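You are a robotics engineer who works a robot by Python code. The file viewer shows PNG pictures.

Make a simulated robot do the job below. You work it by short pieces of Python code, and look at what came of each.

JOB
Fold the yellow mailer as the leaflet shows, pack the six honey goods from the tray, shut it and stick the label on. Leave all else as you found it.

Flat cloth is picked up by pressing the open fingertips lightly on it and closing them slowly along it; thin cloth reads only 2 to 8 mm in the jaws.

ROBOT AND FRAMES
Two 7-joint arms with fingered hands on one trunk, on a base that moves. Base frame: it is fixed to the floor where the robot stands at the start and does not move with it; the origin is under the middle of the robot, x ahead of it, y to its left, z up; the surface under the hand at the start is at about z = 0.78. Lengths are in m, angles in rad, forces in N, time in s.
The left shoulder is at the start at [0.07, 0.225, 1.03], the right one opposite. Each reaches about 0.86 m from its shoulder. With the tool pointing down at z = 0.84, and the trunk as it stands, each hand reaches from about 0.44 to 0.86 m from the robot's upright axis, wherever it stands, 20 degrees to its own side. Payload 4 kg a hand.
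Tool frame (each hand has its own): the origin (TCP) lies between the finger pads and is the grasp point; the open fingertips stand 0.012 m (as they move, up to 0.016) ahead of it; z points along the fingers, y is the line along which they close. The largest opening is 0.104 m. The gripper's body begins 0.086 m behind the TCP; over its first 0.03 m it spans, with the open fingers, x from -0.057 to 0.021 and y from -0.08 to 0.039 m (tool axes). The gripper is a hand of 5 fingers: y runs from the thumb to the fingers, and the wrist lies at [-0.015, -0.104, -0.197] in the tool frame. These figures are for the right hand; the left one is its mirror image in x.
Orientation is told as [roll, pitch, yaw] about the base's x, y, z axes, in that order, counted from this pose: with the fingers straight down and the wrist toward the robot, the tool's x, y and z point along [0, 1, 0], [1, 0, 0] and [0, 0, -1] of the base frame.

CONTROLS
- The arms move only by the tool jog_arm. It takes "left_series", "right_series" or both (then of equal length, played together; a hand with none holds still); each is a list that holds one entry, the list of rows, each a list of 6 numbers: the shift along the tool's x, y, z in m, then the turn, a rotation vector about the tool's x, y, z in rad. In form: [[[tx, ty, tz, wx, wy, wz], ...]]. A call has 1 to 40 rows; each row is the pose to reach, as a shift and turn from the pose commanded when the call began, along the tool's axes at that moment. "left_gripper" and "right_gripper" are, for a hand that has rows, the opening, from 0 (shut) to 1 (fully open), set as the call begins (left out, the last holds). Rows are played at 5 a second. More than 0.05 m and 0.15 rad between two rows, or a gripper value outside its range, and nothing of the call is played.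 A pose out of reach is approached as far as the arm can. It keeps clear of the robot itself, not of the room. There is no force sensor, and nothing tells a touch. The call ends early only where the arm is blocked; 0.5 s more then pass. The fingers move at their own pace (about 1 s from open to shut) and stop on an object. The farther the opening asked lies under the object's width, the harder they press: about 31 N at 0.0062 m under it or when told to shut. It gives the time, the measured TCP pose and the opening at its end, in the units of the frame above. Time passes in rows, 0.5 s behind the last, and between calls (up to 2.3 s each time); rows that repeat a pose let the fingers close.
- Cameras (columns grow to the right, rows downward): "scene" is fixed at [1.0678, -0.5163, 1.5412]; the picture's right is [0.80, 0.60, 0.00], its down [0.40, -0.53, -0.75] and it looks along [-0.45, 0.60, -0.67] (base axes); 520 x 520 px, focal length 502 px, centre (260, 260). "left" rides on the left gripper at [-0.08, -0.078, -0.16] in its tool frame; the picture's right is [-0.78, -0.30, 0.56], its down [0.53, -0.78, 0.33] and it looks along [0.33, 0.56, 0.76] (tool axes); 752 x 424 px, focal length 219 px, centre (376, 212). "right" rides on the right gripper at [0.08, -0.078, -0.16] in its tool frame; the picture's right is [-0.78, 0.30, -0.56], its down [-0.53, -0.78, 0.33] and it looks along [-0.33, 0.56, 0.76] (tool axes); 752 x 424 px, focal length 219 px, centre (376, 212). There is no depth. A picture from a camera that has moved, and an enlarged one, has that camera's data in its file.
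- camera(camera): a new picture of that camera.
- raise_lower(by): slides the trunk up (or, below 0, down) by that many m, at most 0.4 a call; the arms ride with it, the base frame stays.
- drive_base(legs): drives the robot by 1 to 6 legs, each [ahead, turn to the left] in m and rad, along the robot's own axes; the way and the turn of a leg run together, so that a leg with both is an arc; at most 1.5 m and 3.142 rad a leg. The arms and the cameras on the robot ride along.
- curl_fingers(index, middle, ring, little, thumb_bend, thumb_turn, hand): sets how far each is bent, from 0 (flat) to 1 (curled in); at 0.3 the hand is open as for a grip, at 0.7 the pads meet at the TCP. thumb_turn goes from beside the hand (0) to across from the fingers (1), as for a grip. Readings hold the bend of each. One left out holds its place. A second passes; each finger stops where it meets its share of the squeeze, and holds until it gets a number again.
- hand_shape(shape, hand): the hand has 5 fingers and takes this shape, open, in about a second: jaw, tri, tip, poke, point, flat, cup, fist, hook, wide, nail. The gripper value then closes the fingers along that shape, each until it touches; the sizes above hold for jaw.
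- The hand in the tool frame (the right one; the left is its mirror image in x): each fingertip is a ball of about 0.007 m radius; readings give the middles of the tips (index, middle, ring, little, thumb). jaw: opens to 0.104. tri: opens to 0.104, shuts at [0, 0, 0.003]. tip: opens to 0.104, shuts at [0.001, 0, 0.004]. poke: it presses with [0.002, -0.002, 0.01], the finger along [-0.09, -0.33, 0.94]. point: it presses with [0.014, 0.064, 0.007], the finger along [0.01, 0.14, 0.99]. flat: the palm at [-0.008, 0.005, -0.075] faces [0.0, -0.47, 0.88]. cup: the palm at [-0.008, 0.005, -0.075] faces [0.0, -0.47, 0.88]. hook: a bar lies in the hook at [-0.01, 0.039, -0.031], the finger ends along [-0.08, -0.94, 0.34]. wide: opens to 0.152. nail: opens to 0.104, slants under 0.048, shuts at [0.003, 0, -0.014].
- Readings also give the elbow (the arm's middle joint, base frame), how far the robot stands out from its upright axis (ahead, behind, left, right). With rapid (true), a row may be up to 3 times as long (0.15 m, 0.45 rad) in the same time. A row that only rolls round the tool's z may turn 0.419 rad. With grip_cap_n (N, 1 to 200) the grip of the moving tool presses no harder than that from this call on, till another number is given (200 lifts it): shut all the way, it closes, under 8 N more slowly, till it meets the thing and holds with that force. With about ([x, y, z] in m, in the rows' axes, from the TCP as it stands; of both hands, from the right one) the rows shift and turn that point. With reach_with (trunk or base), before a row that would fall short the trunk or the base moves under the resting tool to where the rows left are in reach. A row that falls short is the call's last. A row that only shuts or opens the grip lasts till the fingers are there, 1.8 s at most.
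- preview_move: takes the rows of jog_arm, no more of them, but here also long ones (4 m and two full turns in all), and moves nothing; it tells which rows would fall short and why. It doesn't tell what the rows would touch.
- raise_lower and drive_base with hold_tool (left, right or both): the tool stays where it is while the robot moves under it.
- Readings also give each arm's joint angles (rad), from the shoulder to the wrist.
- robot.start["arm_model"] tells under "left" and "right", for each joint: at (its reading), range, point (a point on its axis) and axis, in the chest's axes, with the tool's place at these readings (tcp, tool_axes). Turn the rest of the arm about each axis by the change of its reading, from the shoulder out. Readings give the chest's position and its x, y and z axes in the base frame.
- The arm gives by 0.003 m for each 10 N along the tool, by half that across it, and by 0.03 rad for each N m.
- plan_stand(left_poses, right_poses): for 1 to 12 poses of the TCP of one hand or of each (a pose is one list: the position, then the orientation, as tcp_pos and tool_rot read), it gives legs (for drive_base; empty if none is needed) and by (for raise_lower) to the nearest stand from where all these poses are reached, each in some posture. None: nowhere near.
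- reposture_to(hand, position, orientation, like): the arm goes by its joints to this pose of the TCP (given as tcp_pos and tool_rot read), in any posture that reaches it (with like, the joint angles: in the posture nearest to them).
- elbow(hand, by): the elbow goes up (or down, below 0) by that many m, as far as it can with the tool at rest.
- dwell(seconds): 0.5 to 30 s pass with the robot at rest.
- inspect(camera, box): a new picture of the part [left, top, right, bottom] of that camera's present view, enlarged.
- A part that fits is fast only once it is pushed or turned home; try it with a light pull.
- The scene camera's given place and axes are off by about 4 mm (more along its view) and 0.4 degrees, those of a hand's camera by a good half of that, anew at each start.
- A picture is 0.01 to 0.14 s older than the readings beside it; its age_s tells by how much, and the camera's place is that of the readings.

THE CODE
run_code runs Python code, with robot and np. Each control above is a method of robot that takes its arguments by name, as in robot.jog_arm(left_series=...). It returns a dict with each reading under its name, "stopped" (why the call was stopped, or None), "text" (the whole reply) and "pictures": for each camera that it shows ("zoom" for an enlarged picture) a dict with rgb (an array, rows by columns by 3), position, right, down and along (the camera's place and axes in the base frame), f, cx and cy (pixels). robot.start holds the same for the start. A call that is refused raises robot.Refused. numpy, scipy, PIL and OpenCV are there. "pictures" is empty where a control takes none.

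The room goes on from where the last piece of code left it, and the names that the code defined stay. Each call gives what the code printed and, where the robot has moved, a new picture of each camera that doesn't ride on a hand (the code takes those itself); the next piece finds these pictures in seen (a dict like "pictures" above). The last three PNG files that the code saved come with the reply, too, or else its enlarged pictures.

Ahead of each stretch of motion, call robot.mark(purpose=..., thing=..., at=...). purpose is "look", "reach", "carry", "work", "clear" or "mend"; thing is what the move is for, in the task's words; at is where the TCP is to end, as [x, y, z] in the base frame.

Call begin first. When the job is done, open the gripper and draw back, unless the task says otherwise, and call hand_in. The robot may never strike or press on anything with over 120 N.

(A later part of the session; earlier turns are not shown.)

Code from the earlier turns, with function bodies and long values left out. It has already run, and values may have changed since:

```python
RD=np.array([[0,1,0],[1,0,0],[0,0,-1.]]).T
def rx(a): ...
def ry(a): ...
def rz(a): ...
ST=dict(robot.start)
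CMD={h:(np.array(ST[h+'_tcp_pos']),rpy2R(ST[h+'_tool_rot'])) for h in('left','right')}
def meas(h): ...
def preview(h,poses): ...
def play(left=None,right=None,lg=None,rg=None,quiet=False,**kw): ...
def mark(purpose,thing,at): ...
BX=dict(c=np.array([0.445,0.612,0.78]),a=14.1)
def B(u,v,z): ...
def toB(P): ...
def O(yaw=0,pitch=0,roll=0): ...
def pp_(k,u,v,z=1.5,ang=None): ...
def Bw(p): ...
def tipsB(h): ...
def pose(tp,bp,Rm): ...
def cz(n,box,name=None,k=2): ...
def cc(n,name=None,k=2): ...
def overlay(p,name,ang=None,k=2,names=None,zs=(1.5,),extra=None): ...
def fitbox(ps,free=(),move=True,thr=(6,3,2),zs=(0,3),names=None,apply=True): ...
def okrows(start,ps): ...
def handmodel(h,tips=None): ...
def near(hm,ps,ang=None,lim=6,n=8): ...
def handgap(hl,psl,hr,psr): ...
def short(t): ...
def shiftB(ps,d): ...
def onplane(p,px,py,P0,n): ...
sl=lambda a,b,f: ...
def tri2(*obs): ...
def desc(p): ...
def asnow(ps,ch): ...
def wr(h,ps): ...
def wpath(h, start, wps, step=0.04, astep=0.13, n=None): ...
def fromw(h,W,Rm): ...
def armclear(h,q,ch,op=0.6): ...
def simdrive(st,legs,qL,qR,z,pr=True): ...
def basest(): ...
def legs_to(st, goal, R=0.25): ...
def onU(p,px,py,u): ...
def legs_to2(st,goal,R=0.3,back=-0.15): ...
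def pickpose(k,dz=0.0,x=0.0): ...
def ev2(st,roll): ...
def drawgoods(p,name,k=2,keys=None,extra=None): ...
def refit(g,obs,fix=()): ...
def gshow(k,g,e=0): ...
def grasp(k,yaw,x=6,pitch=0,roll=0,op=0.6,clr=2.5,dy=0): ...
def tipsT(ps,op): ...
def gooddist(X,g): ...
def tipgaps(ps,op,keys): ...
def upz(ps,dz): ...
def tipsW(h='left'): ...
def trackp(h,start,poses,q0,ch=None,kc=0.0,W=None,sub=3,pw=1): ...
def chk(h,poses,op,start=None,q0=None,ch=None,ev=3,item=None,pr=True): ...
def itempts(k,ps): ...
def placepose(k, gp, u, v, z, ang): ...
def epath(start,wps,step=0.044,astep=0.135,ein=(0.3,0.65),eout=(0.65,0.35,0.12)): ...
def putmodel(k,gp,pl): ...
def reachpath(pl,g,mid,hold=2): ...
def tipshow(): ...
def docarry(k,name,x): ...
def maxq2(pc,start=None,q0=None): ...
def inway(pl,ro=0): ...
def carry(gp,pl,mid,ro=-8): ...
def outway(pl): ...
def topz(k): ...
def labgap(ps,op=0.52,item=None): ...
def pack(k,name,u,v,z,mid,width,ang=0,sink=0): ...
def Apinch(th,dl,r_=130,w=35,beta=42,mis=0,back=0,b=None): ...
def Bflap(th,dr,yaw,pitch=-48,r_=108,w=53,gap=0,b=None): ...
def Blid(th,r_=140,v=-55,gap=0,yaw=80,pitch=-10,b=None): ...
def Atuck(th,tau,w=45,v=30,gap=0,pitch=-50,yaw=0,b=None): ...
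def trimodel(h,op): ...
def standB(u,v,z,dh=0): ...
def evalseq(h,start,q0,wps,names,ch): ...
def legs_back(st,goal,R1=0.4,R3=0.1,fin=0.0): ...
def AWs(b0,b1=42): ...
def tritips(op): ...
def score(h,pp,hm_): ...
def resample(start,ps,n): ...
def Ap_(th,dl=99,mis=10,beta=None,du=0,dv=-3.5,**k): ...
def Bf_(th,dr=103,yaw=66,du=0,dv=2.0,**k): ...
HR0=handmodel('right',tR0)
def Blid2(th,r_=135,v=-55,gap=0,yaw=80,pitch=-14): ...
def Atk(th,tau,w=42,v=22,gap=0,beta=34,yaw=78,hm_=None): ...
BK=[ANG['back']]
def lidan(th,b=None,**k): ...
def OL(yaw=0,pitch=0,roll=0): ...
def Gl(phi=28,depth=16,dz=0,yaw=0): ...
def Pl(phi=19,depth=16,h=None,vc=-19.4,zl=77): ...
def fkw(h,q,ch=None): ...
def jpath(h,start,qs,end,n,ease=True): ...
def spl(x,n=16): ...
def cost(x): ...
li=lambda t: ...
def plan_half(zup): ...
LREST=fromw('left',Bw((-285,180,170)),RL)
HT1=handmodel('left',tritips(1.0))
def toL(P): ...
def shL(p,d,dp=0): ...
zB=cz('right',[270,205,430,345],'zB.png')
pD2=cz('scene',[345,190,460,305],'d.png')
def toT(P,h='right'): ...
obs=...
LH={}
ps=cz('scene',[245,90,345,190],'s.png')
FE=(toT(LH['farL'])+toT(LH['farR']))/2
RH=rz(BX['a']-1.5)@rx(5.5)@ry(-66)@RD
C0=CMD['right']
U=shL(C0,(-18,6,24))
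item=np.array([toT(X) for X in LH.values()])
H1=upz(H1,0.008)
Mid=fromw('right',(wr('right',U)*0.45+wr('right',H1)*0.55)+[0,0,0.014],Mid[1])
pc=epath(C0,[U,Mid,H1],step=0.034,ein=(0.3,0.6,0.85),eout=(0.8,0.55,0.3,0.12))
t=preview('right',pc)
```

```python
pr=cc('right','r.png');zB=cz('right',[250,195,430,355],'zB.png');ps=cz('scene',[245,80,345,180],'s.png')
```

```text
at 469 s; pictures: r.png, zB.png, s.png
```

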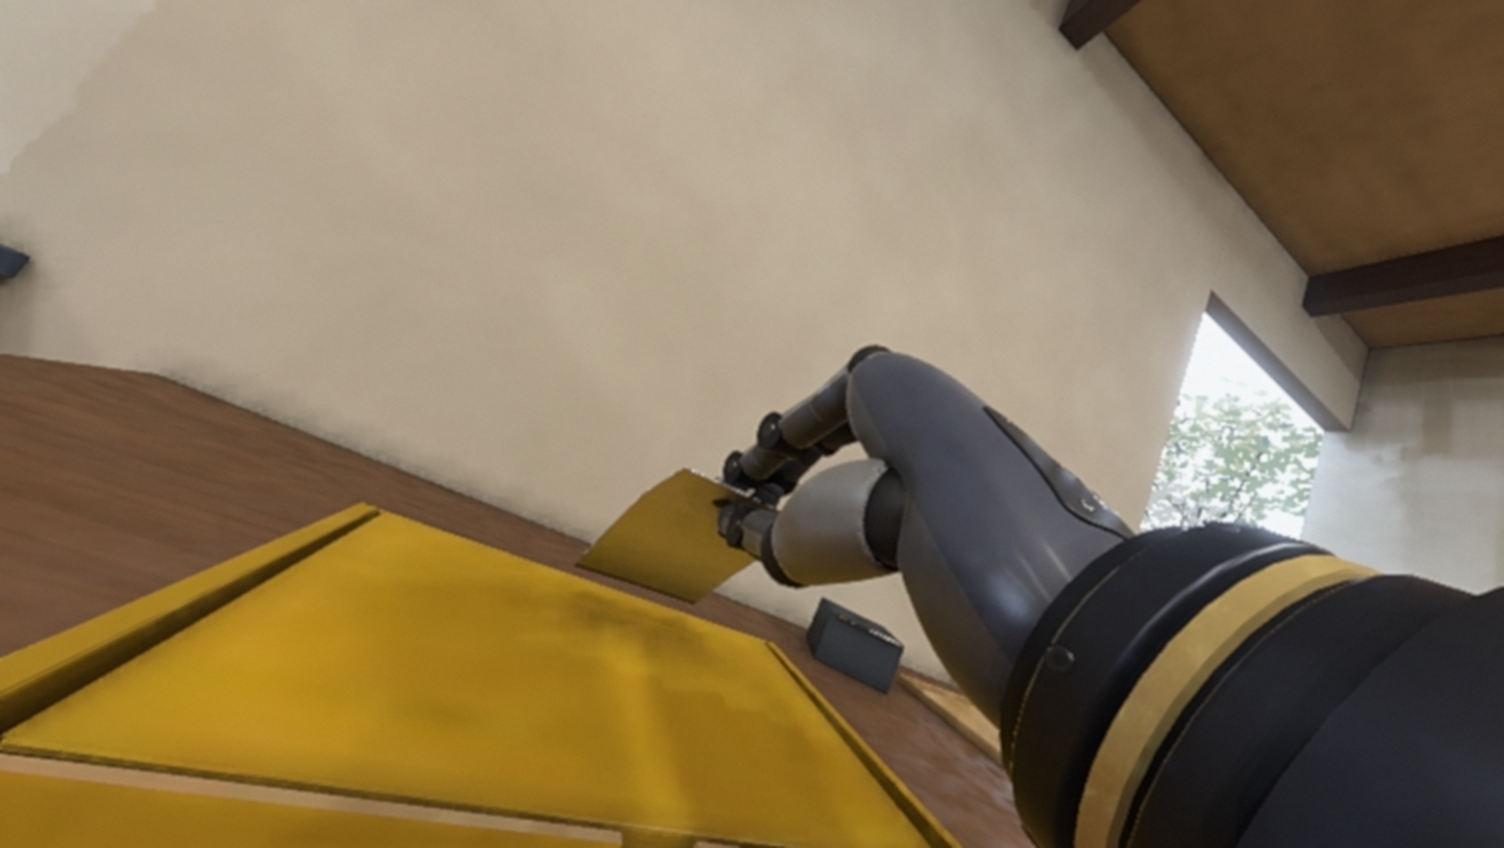

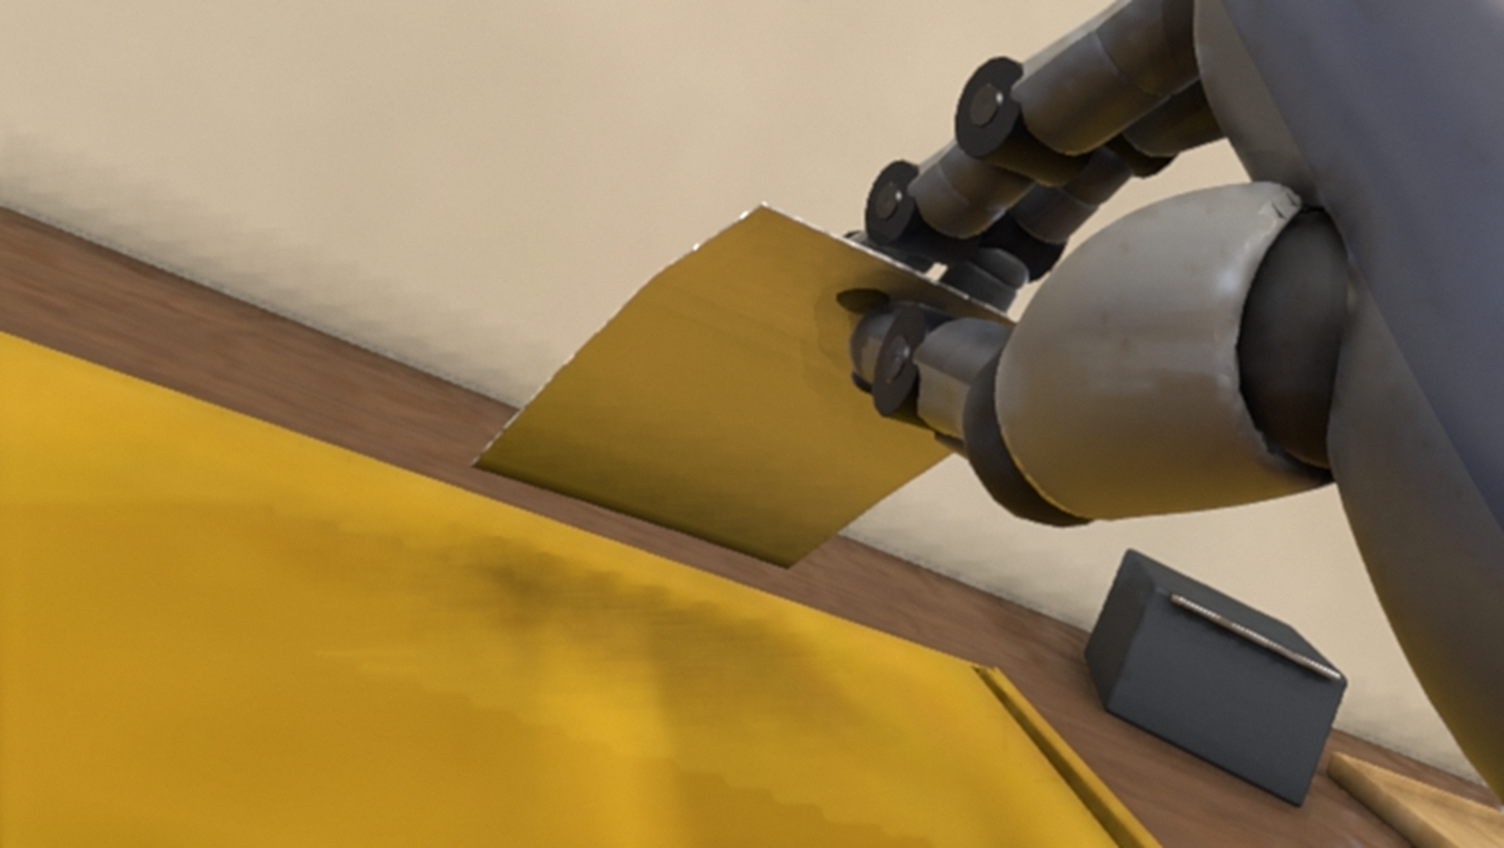

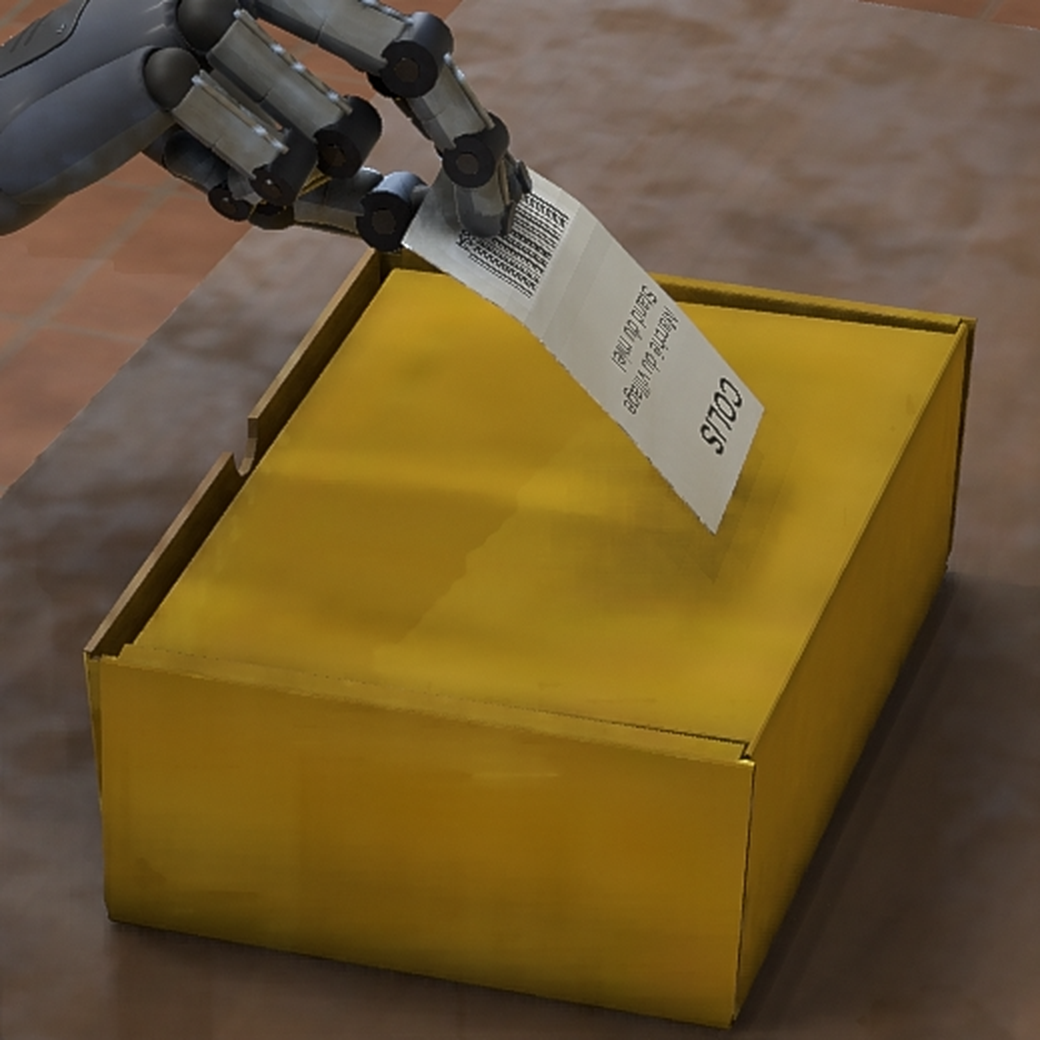

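```python
obs={'hingeL':[(zB,657,274),(ps,592,213)],'farL':[(zB,473,463),(ps,765,407)],'farR':[(zB,789,568),(ps,715,535)],
'lidBL':[(pr,381,513),(ps,958,333)],'lidBR':[(zB,972,668),(ps,742,742)],'lidFL':[(pr,3,741),(ps,393,269)]}
LH={}
for k,o in obs.items():
    X,e=tri2(*o);LH[k]=X;print(k,toB(X).round(1),toT(X).round(1),e)
# near corners: scene ray and known in-hand data
print('nearL ray',toB(onplane(zB,763,204,LH['hingeL'],rz(BX['a'])@[0,1,0])).round(1))
for k,px in (('nearR',(402,243)),('hingeR',(523,322))): print(k,toB(onplane(ps,*px,LH['farR'],rz(BX['a'])@[0,1,0])).round(1))
print(desc(meas('right')))
```

```text
hingeL [  0.9  17.6 149.1] [35.2 -5.4 29.5] [2.3, 2.3]
farL [51.6 21.7 97.5] [ 35.6 -32.2  96.7] [1.3, 1.3]
farR [ 55.7 -54.2  97.2] [-39.8 -23.3  99.5] [1.6, 1.6]
lidBL [ 87.7 116.9  80.8] [129.7 -42.1 137.9] [0.7, 0.7]
lidBR [  82.1 -129.7   81.2] [-115.8  -19.9  129. ] [2.0, 2.0]
lidFL [-81.1 116.9  77.3] [ 125.1 -113.6  -14.8] [1.2, 1.2]
nearL ray [-32.6  17.6 169.1]
nearR [-33.3 -54.2 164.5]
hingeR [ -0.  -54.2 147.5]
([-25.0, -18.0, 163.0], [-14.0, -65.0, 13.0])
at 469 s; pictures: none, as the robot has not moved
```

```python
Z=np.array([0,0,1.])
for nm,px,z in [('notchL',(620,833),78.5),('notchR',(695,843),78.5),('lidBL',(381,513),80),('lidFL',(3,741),77.5),('lidBR',(766,643),80),('lidR',(925,832),78.5),('wallBL',(364,504),82)]:
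    print(nm,toB(onplane(pr,*px,B(0,0,z),Z)).round(1))
for nm,px,z in [('notchL',(254,420),78.5),('notchR',(228,455),78.5),('lidBL',(958,333),79),('lidFL',(393,269),77),('lidBR',(742,742),79)]:
    print('scene',nm,toB(onplane(ps,*px,B(0,0,z),Z)).round(1))
print(tri2((pr,620,833),(ps,254,420)),toB(tri2((pr,620,833),(ps,254,420))[0]).round(1),toB(tri2((pr,695,843),(ps,228,455))[0]).round(1))
print(toB(pr['position']).round(1))
overlay(pr,'r.png',names=['lid','front','stripL','stripR'],zs=(0,))
```

```text
notchL [-85.    5.5  78.5]
notchR [-85.5 -16.6  78.5]
lidBL [ 92.4 117.9  80. ]
lidFL [-79.6 117.9  77.5]
lidBR [  91.7 -137.5   80. ]
lidR [ -68.  -132.    78.5]
wallBL [ 90.8 126.3  82. ]
scene notchL [-90.9   6.   78.5]
scene notchR [-91.5 -16.6  78.5]
scene lidBL [ 87.1 119.1  79. ]
scene lidFL [-81.1 114.8  77. ]
scene lidBR [  80.8 -129.3   79. ]
(array([0.2644, 0.6008, 0.86  ]), [1.9, 1.9]) [-89.4   6.3  79.8] [-89.9 -15.6  79.6]
[-197.9   67.5  167.2]
at 469 s; pictures: r.png
```

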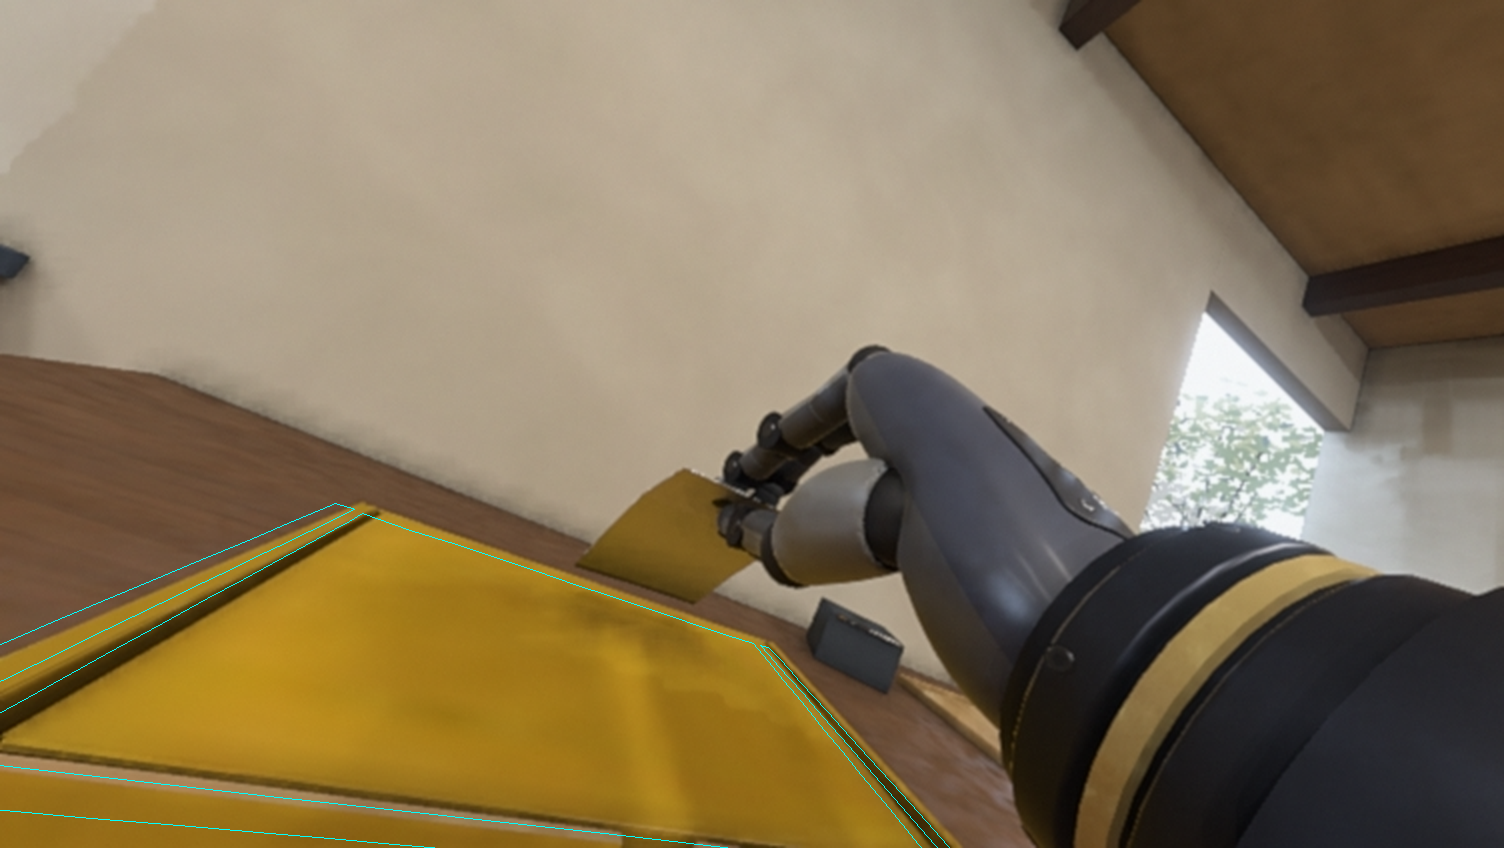

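```python
Pm,Rm=meas('right')
FEw=(LH['farL']+LH['farR'])/2;FE=toT(FEw)
HGw=Bw(toB(FEw)+[-53.3,-2.9,51.2]);HG=toT(HGw);Lp=np.linalg.norm(HGw-FEw)*1000;b0=np.degrees(np.arcsin(51.2/Lp));print(FE.round(1),HG.round(1),Lp,b0)
R1=rz(-3.5)@H1[1]
ay=BX['a']-0.4
def lay(beta,dphi,dz=0):
    Rm=rz(ay)@ry(dphi)@rz(ay).T@R1
    hb=np.array([58-Lp*np.cos(np.radians(beta)),-25+0.4,79.8+Lp*np.sin(np.radians(beta))+dz])
    return pose(HG,hb,Rm)
pl_=[sl(H1,lay(b0,0,4),0.35),sl(H1,lay(b0,0,4),0.8),lay(b0,0,2.5),lay(b0-2,0.5),lay(36,2.5),lay(28,5.5),lay(20,8.5),lay(12,11.5),lay(6,13.5),lay(2,14.6),lay(0.3,15)]
hmS=handmodel('right')
for p in pl_: print(desc(p),near(hmS,p,lim=25,n=3))
chk('right',pl_,0.0,ev=3);print(short(preview('right',pl_)),handgap(HT1,LREST,hmS,pl_[-1]))
```

```text
[ -2.1 -27.8  98.1] [-1.4 -2.5 28.6] 73.96445092069563 43.80645086597772
([-23.0, -20.0, 158.0], [-15.0, -65.0, 13.0]) 
([-21.0, -21.0, 152.0], [-16.0, -65.0, 13.0]) 
([-20.0, -22.0, 148.0], [-17.0, -65.0, 13.0]) 
([-22.0, -22.0, 143.0], [-17.0, -65.0, 13.0]) 
([-26.0, -22.0, 138.0], [-16.0, -63.0, 12.0]) 
([-31.0, -22.0, 131.0], [-14.0, -60.0, 10.0]) 
([-34.0, -22.0, 123.0], [-13.0, -57.0, 9.0]) 
([-36.0, -22.0, 114.0], [-12.0, -54.0, 8.0]) thumbP-lid:20o thumbD-lid:20o
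([-37.0, -22.0, 107.0], [-12.0, -52.0, 7.0]) thumbD-lid:14o thumbP-lid:14o thenar-front:20i
([-37.0, -22.0, 102.0], [-11.0, -51.0, 7.0]) thumbD-lid:10o thumbP-lid:10o thenar-front:17i
([-36.0, -22.0, 100.0], [-11.0, -51.0, 7.0]) thumbD-lid:8o thumbP-lid:8o thenar-front:15i
0 [-23. -20. 158.] [ 0.32  0.09 -1.11  1.91 -1.36 -1.3   1.33] e0.0 sw22 wd404 leaf304 armbox124 armtable60 hand59 m0.49 thenar
3 [-22. -22. 143.] [ 0.3   0.07 -1.1   1.86 -1.4  -1.32  1.36] e0.0 sw21 wd415 leaf310 armbox118 armtable64 hand45 m0.47 thenar
6 [-34. -22. 123.] [ 0.25  0.04 -1.08  1.9  -1.3  -1.34  1.26] e0.0 sw16 wd404 leaf322 armbox133 armtable76 hand28 m0.44 thumbP
9 [-37. -22. 102.] [ 0.22  0.02 -1.05  1.91 -1.22 -1.35  1.2 ] e0.0 sw14 wd403 leaf330 armbox134 armtable80 hand10 m0.42 thumbD
10 [-36. -22. 100.] [ 0.22  0.02 -1.04  1.91 -1.21 -1.35  1.2 ] e0.0 sw13 wd403 leaf331 armbox133 armtable81 hand8 m0.42 thumbD
n 11 worst: e0.0 wd 402..415 leaf304 armbox118 armtable60 hand8(@10) m0.42 q [ 0.22  0.02 -1.04  1.91 -1.21 -1.35  1.2 ] sw13
every row is in reach (58, 'wrist', 'camera')
at 469 s; pictures: scene
```

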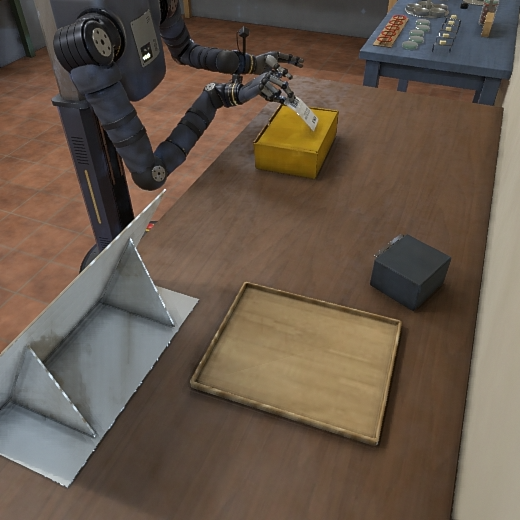

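```python
mark('carry','label',pl_[-1][0]);r=play(right=pl_)
print(tipsB('right').round(1),ST['right_bend'])
```

```text
right tcp [0.3231 0.5922 0.8809] rpy [  6.5 -50.9   8. ] err mm [-0.7  1.2  0.5] deg [-0.  -0.1  0.3] gap 0.0002 q [ 0.24  0.03 -1.07  1.91 -1.19 -1.38  1.2 ]
[[-31.5 -14.1 101.1]
 [-32.2 -31.  101.3]
 [-93.2 -42.7 137.2]
 [-99.4 -54.7 137.4]
 [-39.1 -20.8  94.2]] [0.71, 0.71, 1.0, 1.0, 0.7, 1.0]
at 472 s; pictures: scene
```

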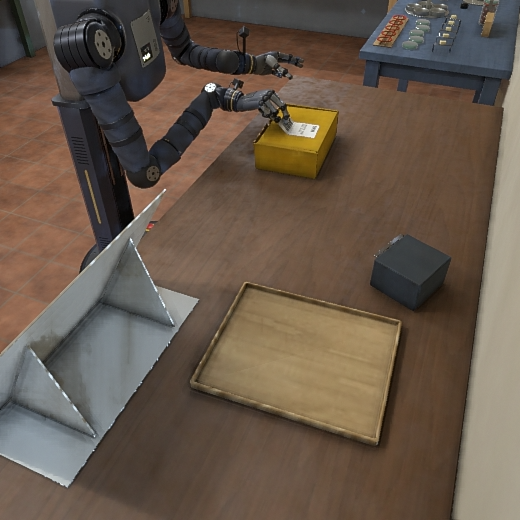

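```python
pr=cc('right','r.png');zB=cz('right',[280,175,460,335],'zB.png');ps=cz('scene',[245,80,345,180],'s.png')
```

```text
at 472 s; pictures: r.png, zB.png, s.png
```

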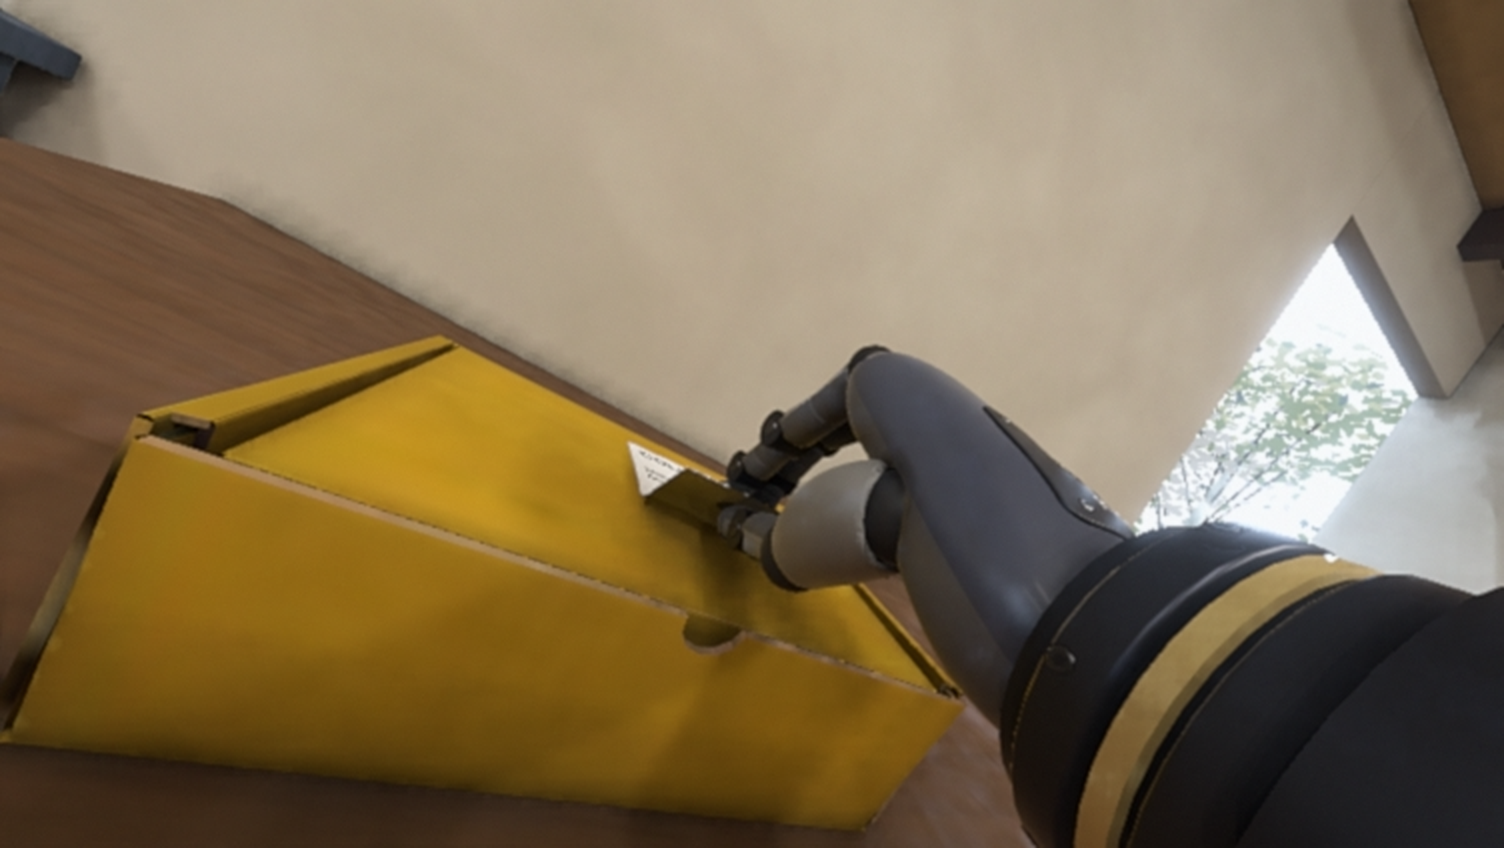

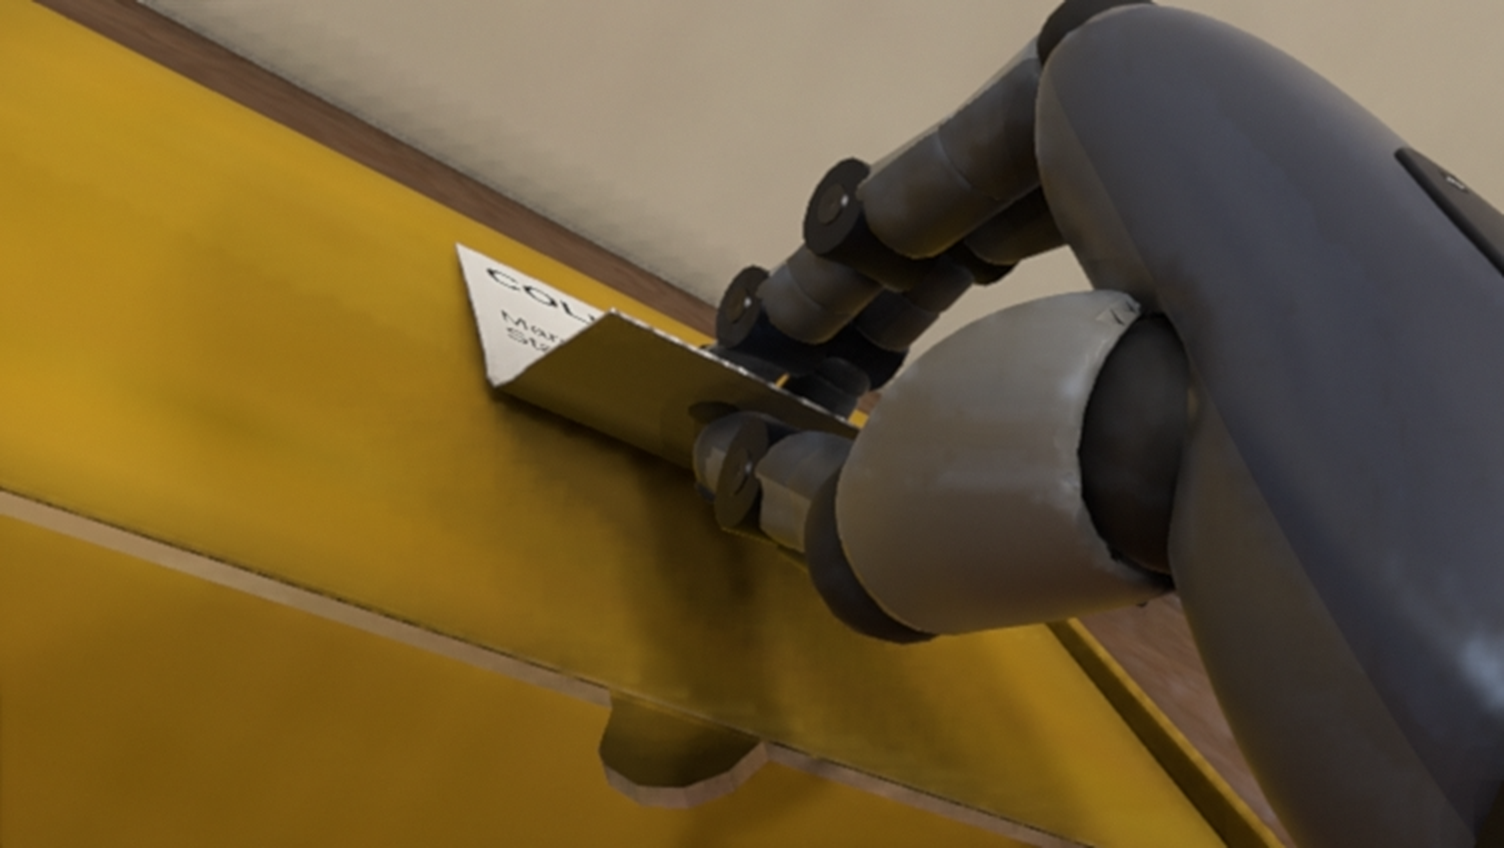

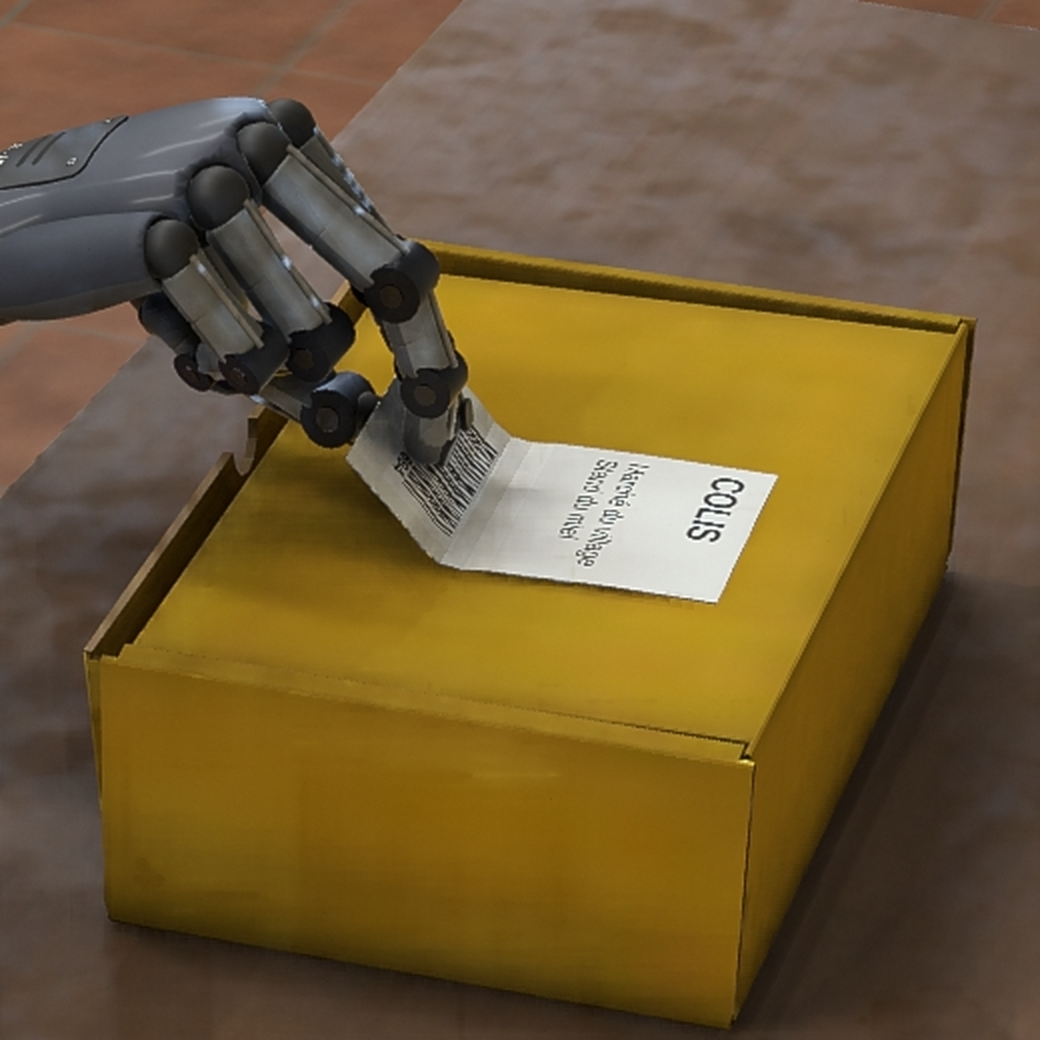

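```python
for k,o in {'farL':[(zB,457,243),(ps,777,476)],'hingeL':[(zB,493,386),(ps,511,438)],'lidBL':[(pr,455,346),(ps,958,333)]}.items():
    X,e=tri2(*o);print(k,toB(X).round(1),e)
for nm,px in [('farL',(777,476)),('farR',(718,603)),('hingeL',(513,438)),('hingeR',(447,566))]: print(nm,toB(onplane(ps,*px,B(0,0,79),Z)).round(1))
z4=cz('right',[305,225,375,275],'z4.png')
```

```text
farL [57.6 14.5 80.7] [0.7, 0.7]
hingeL [-17.9  14.3  80.9] [0.9, 0.9]
lidBL [ 87.3 118.2  79.8] [0.3, 0.3]
farL [57.  16.4 79. ]
farR [ 58.1 -59.4  79. ]
hingeL [-18.4  16.4  79. ]
hingeR [-16.  -61.4  79. ]
at 472 s; pictures: z4.png
```

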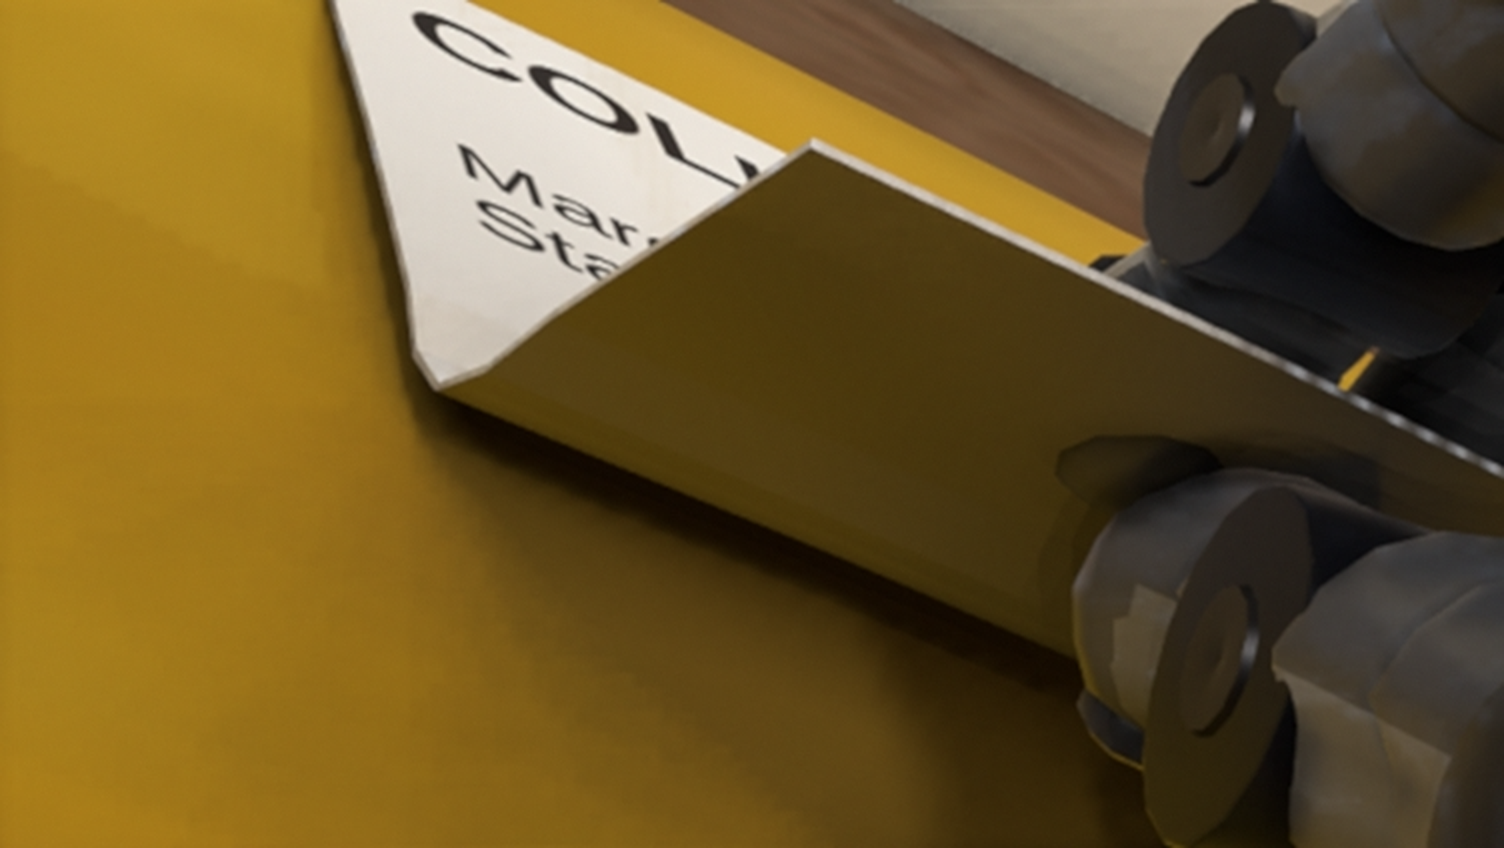

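```python
P0=CMD['right'];P1=shiftB(P0,(0.5,-1,-2.8))
mark('work','label',P1[0]);r=play(right=[P1,P1])
print(tipsB('right').round(1),near(handmodel('right'),meas('right'),lim=12))
```

```text
right tcp [0.3238 0.591  0.8775] rpy [  6.5 -50.9   8.1] err mm [-0.8  0.8 -0.1] deg [-0.  -0.1  0.3] gap 0.0002 q [ 0.24  0.04 -1.06  1.91 -1.19 -1.37  1.21]
[[-31.2 -15.5  97.7]
 [-32.  -32.4  97.9]
 [-92.9 -44.1 133.8]
 [-99.1 -56.1 134. ]
 [-39.9 -21.2  90.4]] thumbD-lid:5o thumbP-lid:6o thenar-front:12i
at 472 s; pictures: scene
```

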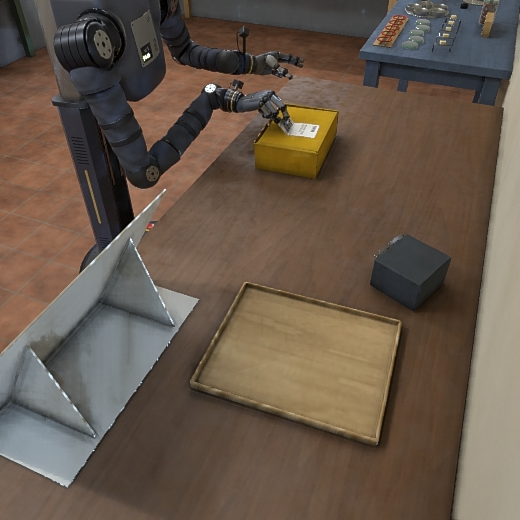

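```python
z4=cz('right',[305,225,375,275],'z4.png');ps=cz('scene',[265,105,335,150],'s.png')
def trR(op): return tritips(op)*[-1,1,1]
HP=lambda op:handmodel('right',trR(op))
RP=O(0,-2,0)
def Pp(u=0,v=-24,z=0,op=0.65,Rm=None): return pose([0,-0.5,3.3+7.3],[u,v,79+z],RP if Rm is None else Rm)
back=[shiftB(P1,d) for d in[(-1,0,2),(-12,0,4),(-28,0,8),(-42,0,18)]]
for p in back: print(desc(p),near(HP(0.12),p,lim=25,n=3))
Hv=Pp(z=28)
up=wpath('right',back[-1],[(Bw((-42,-22,135)),sl(back[-1],Hv,0.3)[1]),Hv],0.035,0.12)
chk('right',back+up+[Pp()],0.12,ev=2);print(short(preview('right',back+up+[Pp()])),[handgap(HT1,LREST,HP(0.12),p)[0] for p in up]);print([desc(p) for p in up])
```

```text
([-37.0, -23.0, 99.0], [-11.0, -51.0, 7.0]) thumbD-lid:2o thumbP-lid:4o thumbP-tuck:11i
([-48.0, -23.0, 101.0], [-11.0, -51.0, 7.0]) thumbD-lid:4o thumbP-lid:7o thumbP-tuck:8i
([-64.0, -23.0, 105.0], [-11.0, -51.0, 7.0]) thumbD-lid:8o thumbP-front:9o thumbD-front:9o
([-78.0, -23.0, 115.0], [-11.0, -51.0, 7.0]) thumbD-front:17i thumbD-tuck:19o thumbD-lid:19o
0 [-37. -23.  99.] [ 0.24  0.04 -1.06  1.91 -1.2  -1.37  1.21] e0.0 sw15 wd402 leaf324 armbox133 armtable78 hand2 m0.44 thumbD
2 [-64. -23. 105.] [ 0.19  0.03 -1.1   1.97 -1.25 -1.41  1.18] e0.0 sw13 wd387 leaf329 armbox161 armtable94 hand9 m0.44 thumbD
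4 [-64. -23. 125.] [ 0.2  -0.02 -1.05  2.05 -1.13 -1.44  1.01] e0.3 sw10 wd367 leaf346 armbox174 armtable98 hand29 m0.38 thumbD
6 [-39. -22. 134.] [ 0.27 -0.12 -0.9   2.06 -0.88 -1.51  0.79] e0.3 sw8 wd366 leaf370 armbox163 armtable81 hand40 m0.28 thumbD
8 [-21. -21. 129.] [ 0.36 -0.21 -0.74  2.   -0.65 -1.63  0.62] e0.3 sw5 wd381 leaf394 armbox142 armtable68 hand37 m0.19 thumbD
10 [ -6. -23. 122.] [ 0.47 -0.29 -0.58  1.88 -0.48 -1.77  0.49] e0.3 sw2 wd409 leaf409 armbox123 armtable61 hand33 m0.11 thumbD
12 [  0. -24.  90.] [ 0.47 -0.29 -0.52  1.79 -0.4  -1.76  0.47] e0.1 sw0 wd432 leaf409 armbox106 armtable60 hand1 m0.11 middleD
n 13 worst: e0.3 wd 364..432 leaf324 armbox106 armtable60 hand1(@12) m0.08 q [ 0.47 -0.29 -0.52  1.79 -0.4  -1.76  0.47] sw0
every row is in reach [48, 63, 82, 91, 101, 115, 131, 150]
[([-64.0, -23.0, 125.0], [-9.0, -46.0, 5.0]), ([-51.0, -22.0, 133.0], [-8.0, -40.0, 4.0]), ([-39.0, -22.0, 134.0], [-6.0, -35.0, 3.0]), ([-29.0, -21.0, 132.0], [-5.0, -28.0, 2.0]), ([-21.0, -21.0, 129.0], [-3.0, -22.0, 1.0]), ([-13.0, -22.0, 126.0], [-2.0, -15.0, 1.0]), ([-6.0, -23.0, 122.0], [-1.0, -9.0, 0.0]), ([0.0, -24.0, 118.0], [0.0, -2.0, -0.0])]
at 472 s; pictures: scene, z4.png, s.png
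```

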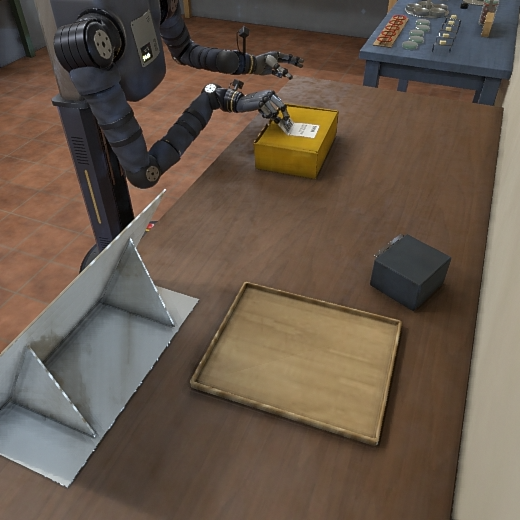

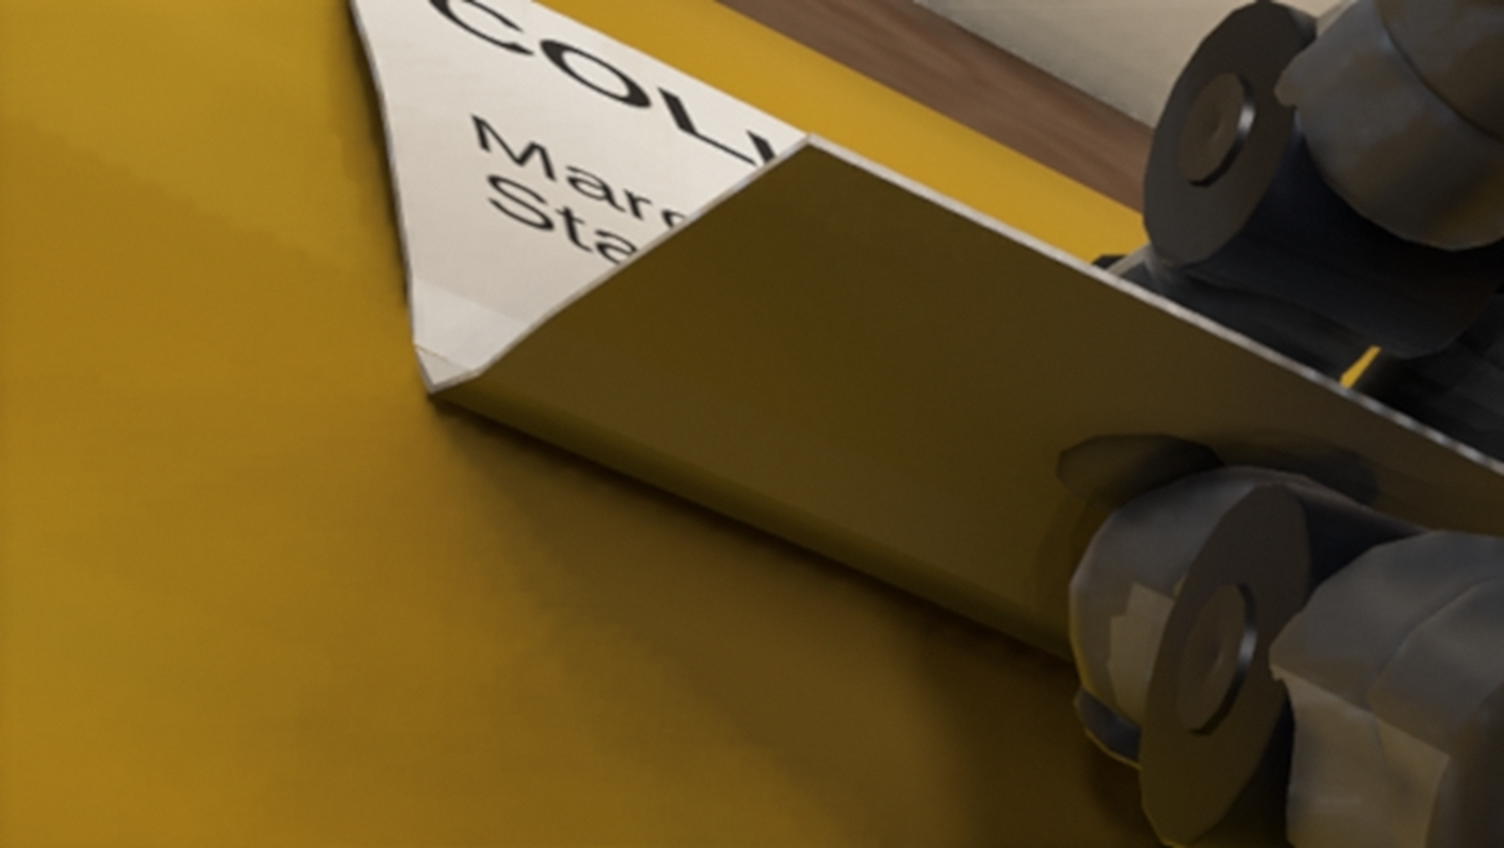

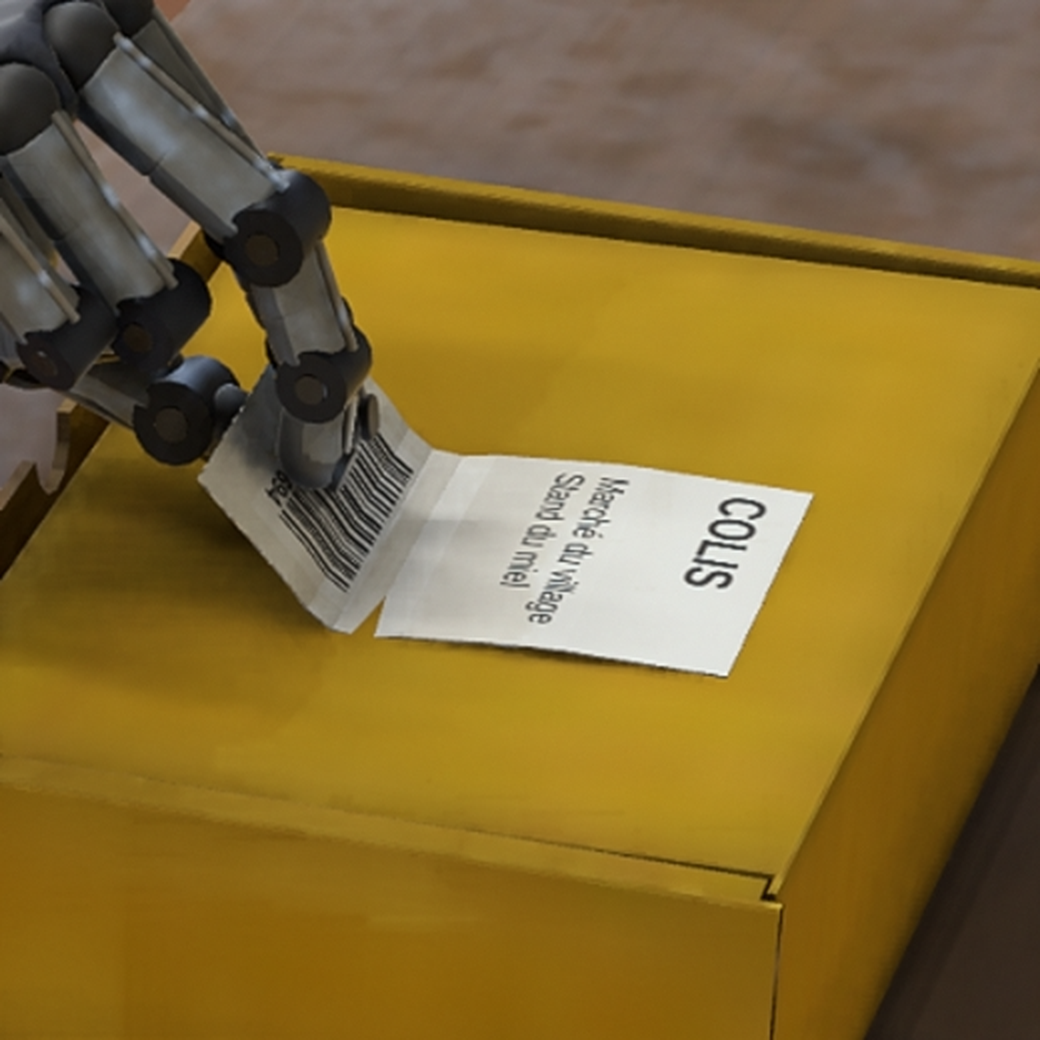

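```python
back=[shiftB(P1,d) for d in[(-0.5,0,2),(-1,0,2.5),(-13,0,4),(-29,0,8),(-40,0,17)]]
mark('clear','label',back[-1][0]);r=play(right=back,rg=0.12)
print(tipsB('right').round(1))
```

```text
right tcp [0.2871 0.5774 0.8946] rpy [  6.5 -50.9   8. ] err mm [0.3 0.2 0. ] deg [-0.  -0.1  0.3] gap 0.0128 q [ 0.18  0.02 -1.12  2.01 -1.26 -1.43  1.14]
[[ -64.9  -17.3  123.3]
 [ -64.8  -32.3  120.9]
 [-126.6  -45.   141.9]
 [-132.9  -55.4  144.9]
 [ -81.8  -20.    99.4]]
at 474 s; pictures: scene
```

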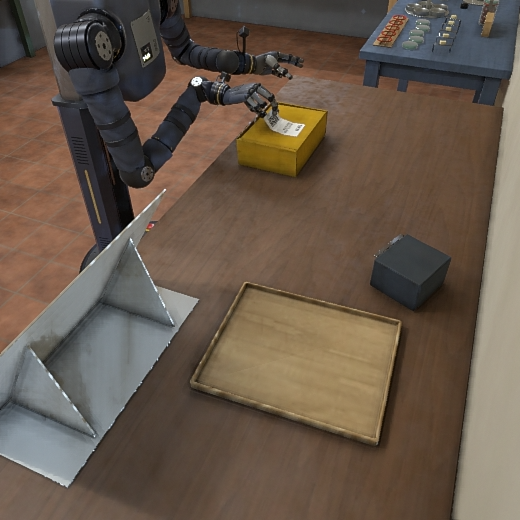

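```python
pr=cc('right','r.png');zB=cz('right',[280,205,400,305],'zB.png');ps=cz('scene',[265,105,335,150],'s.png')
```

```text
at 474 s; pictures: r.png, zB.png, s.png
```

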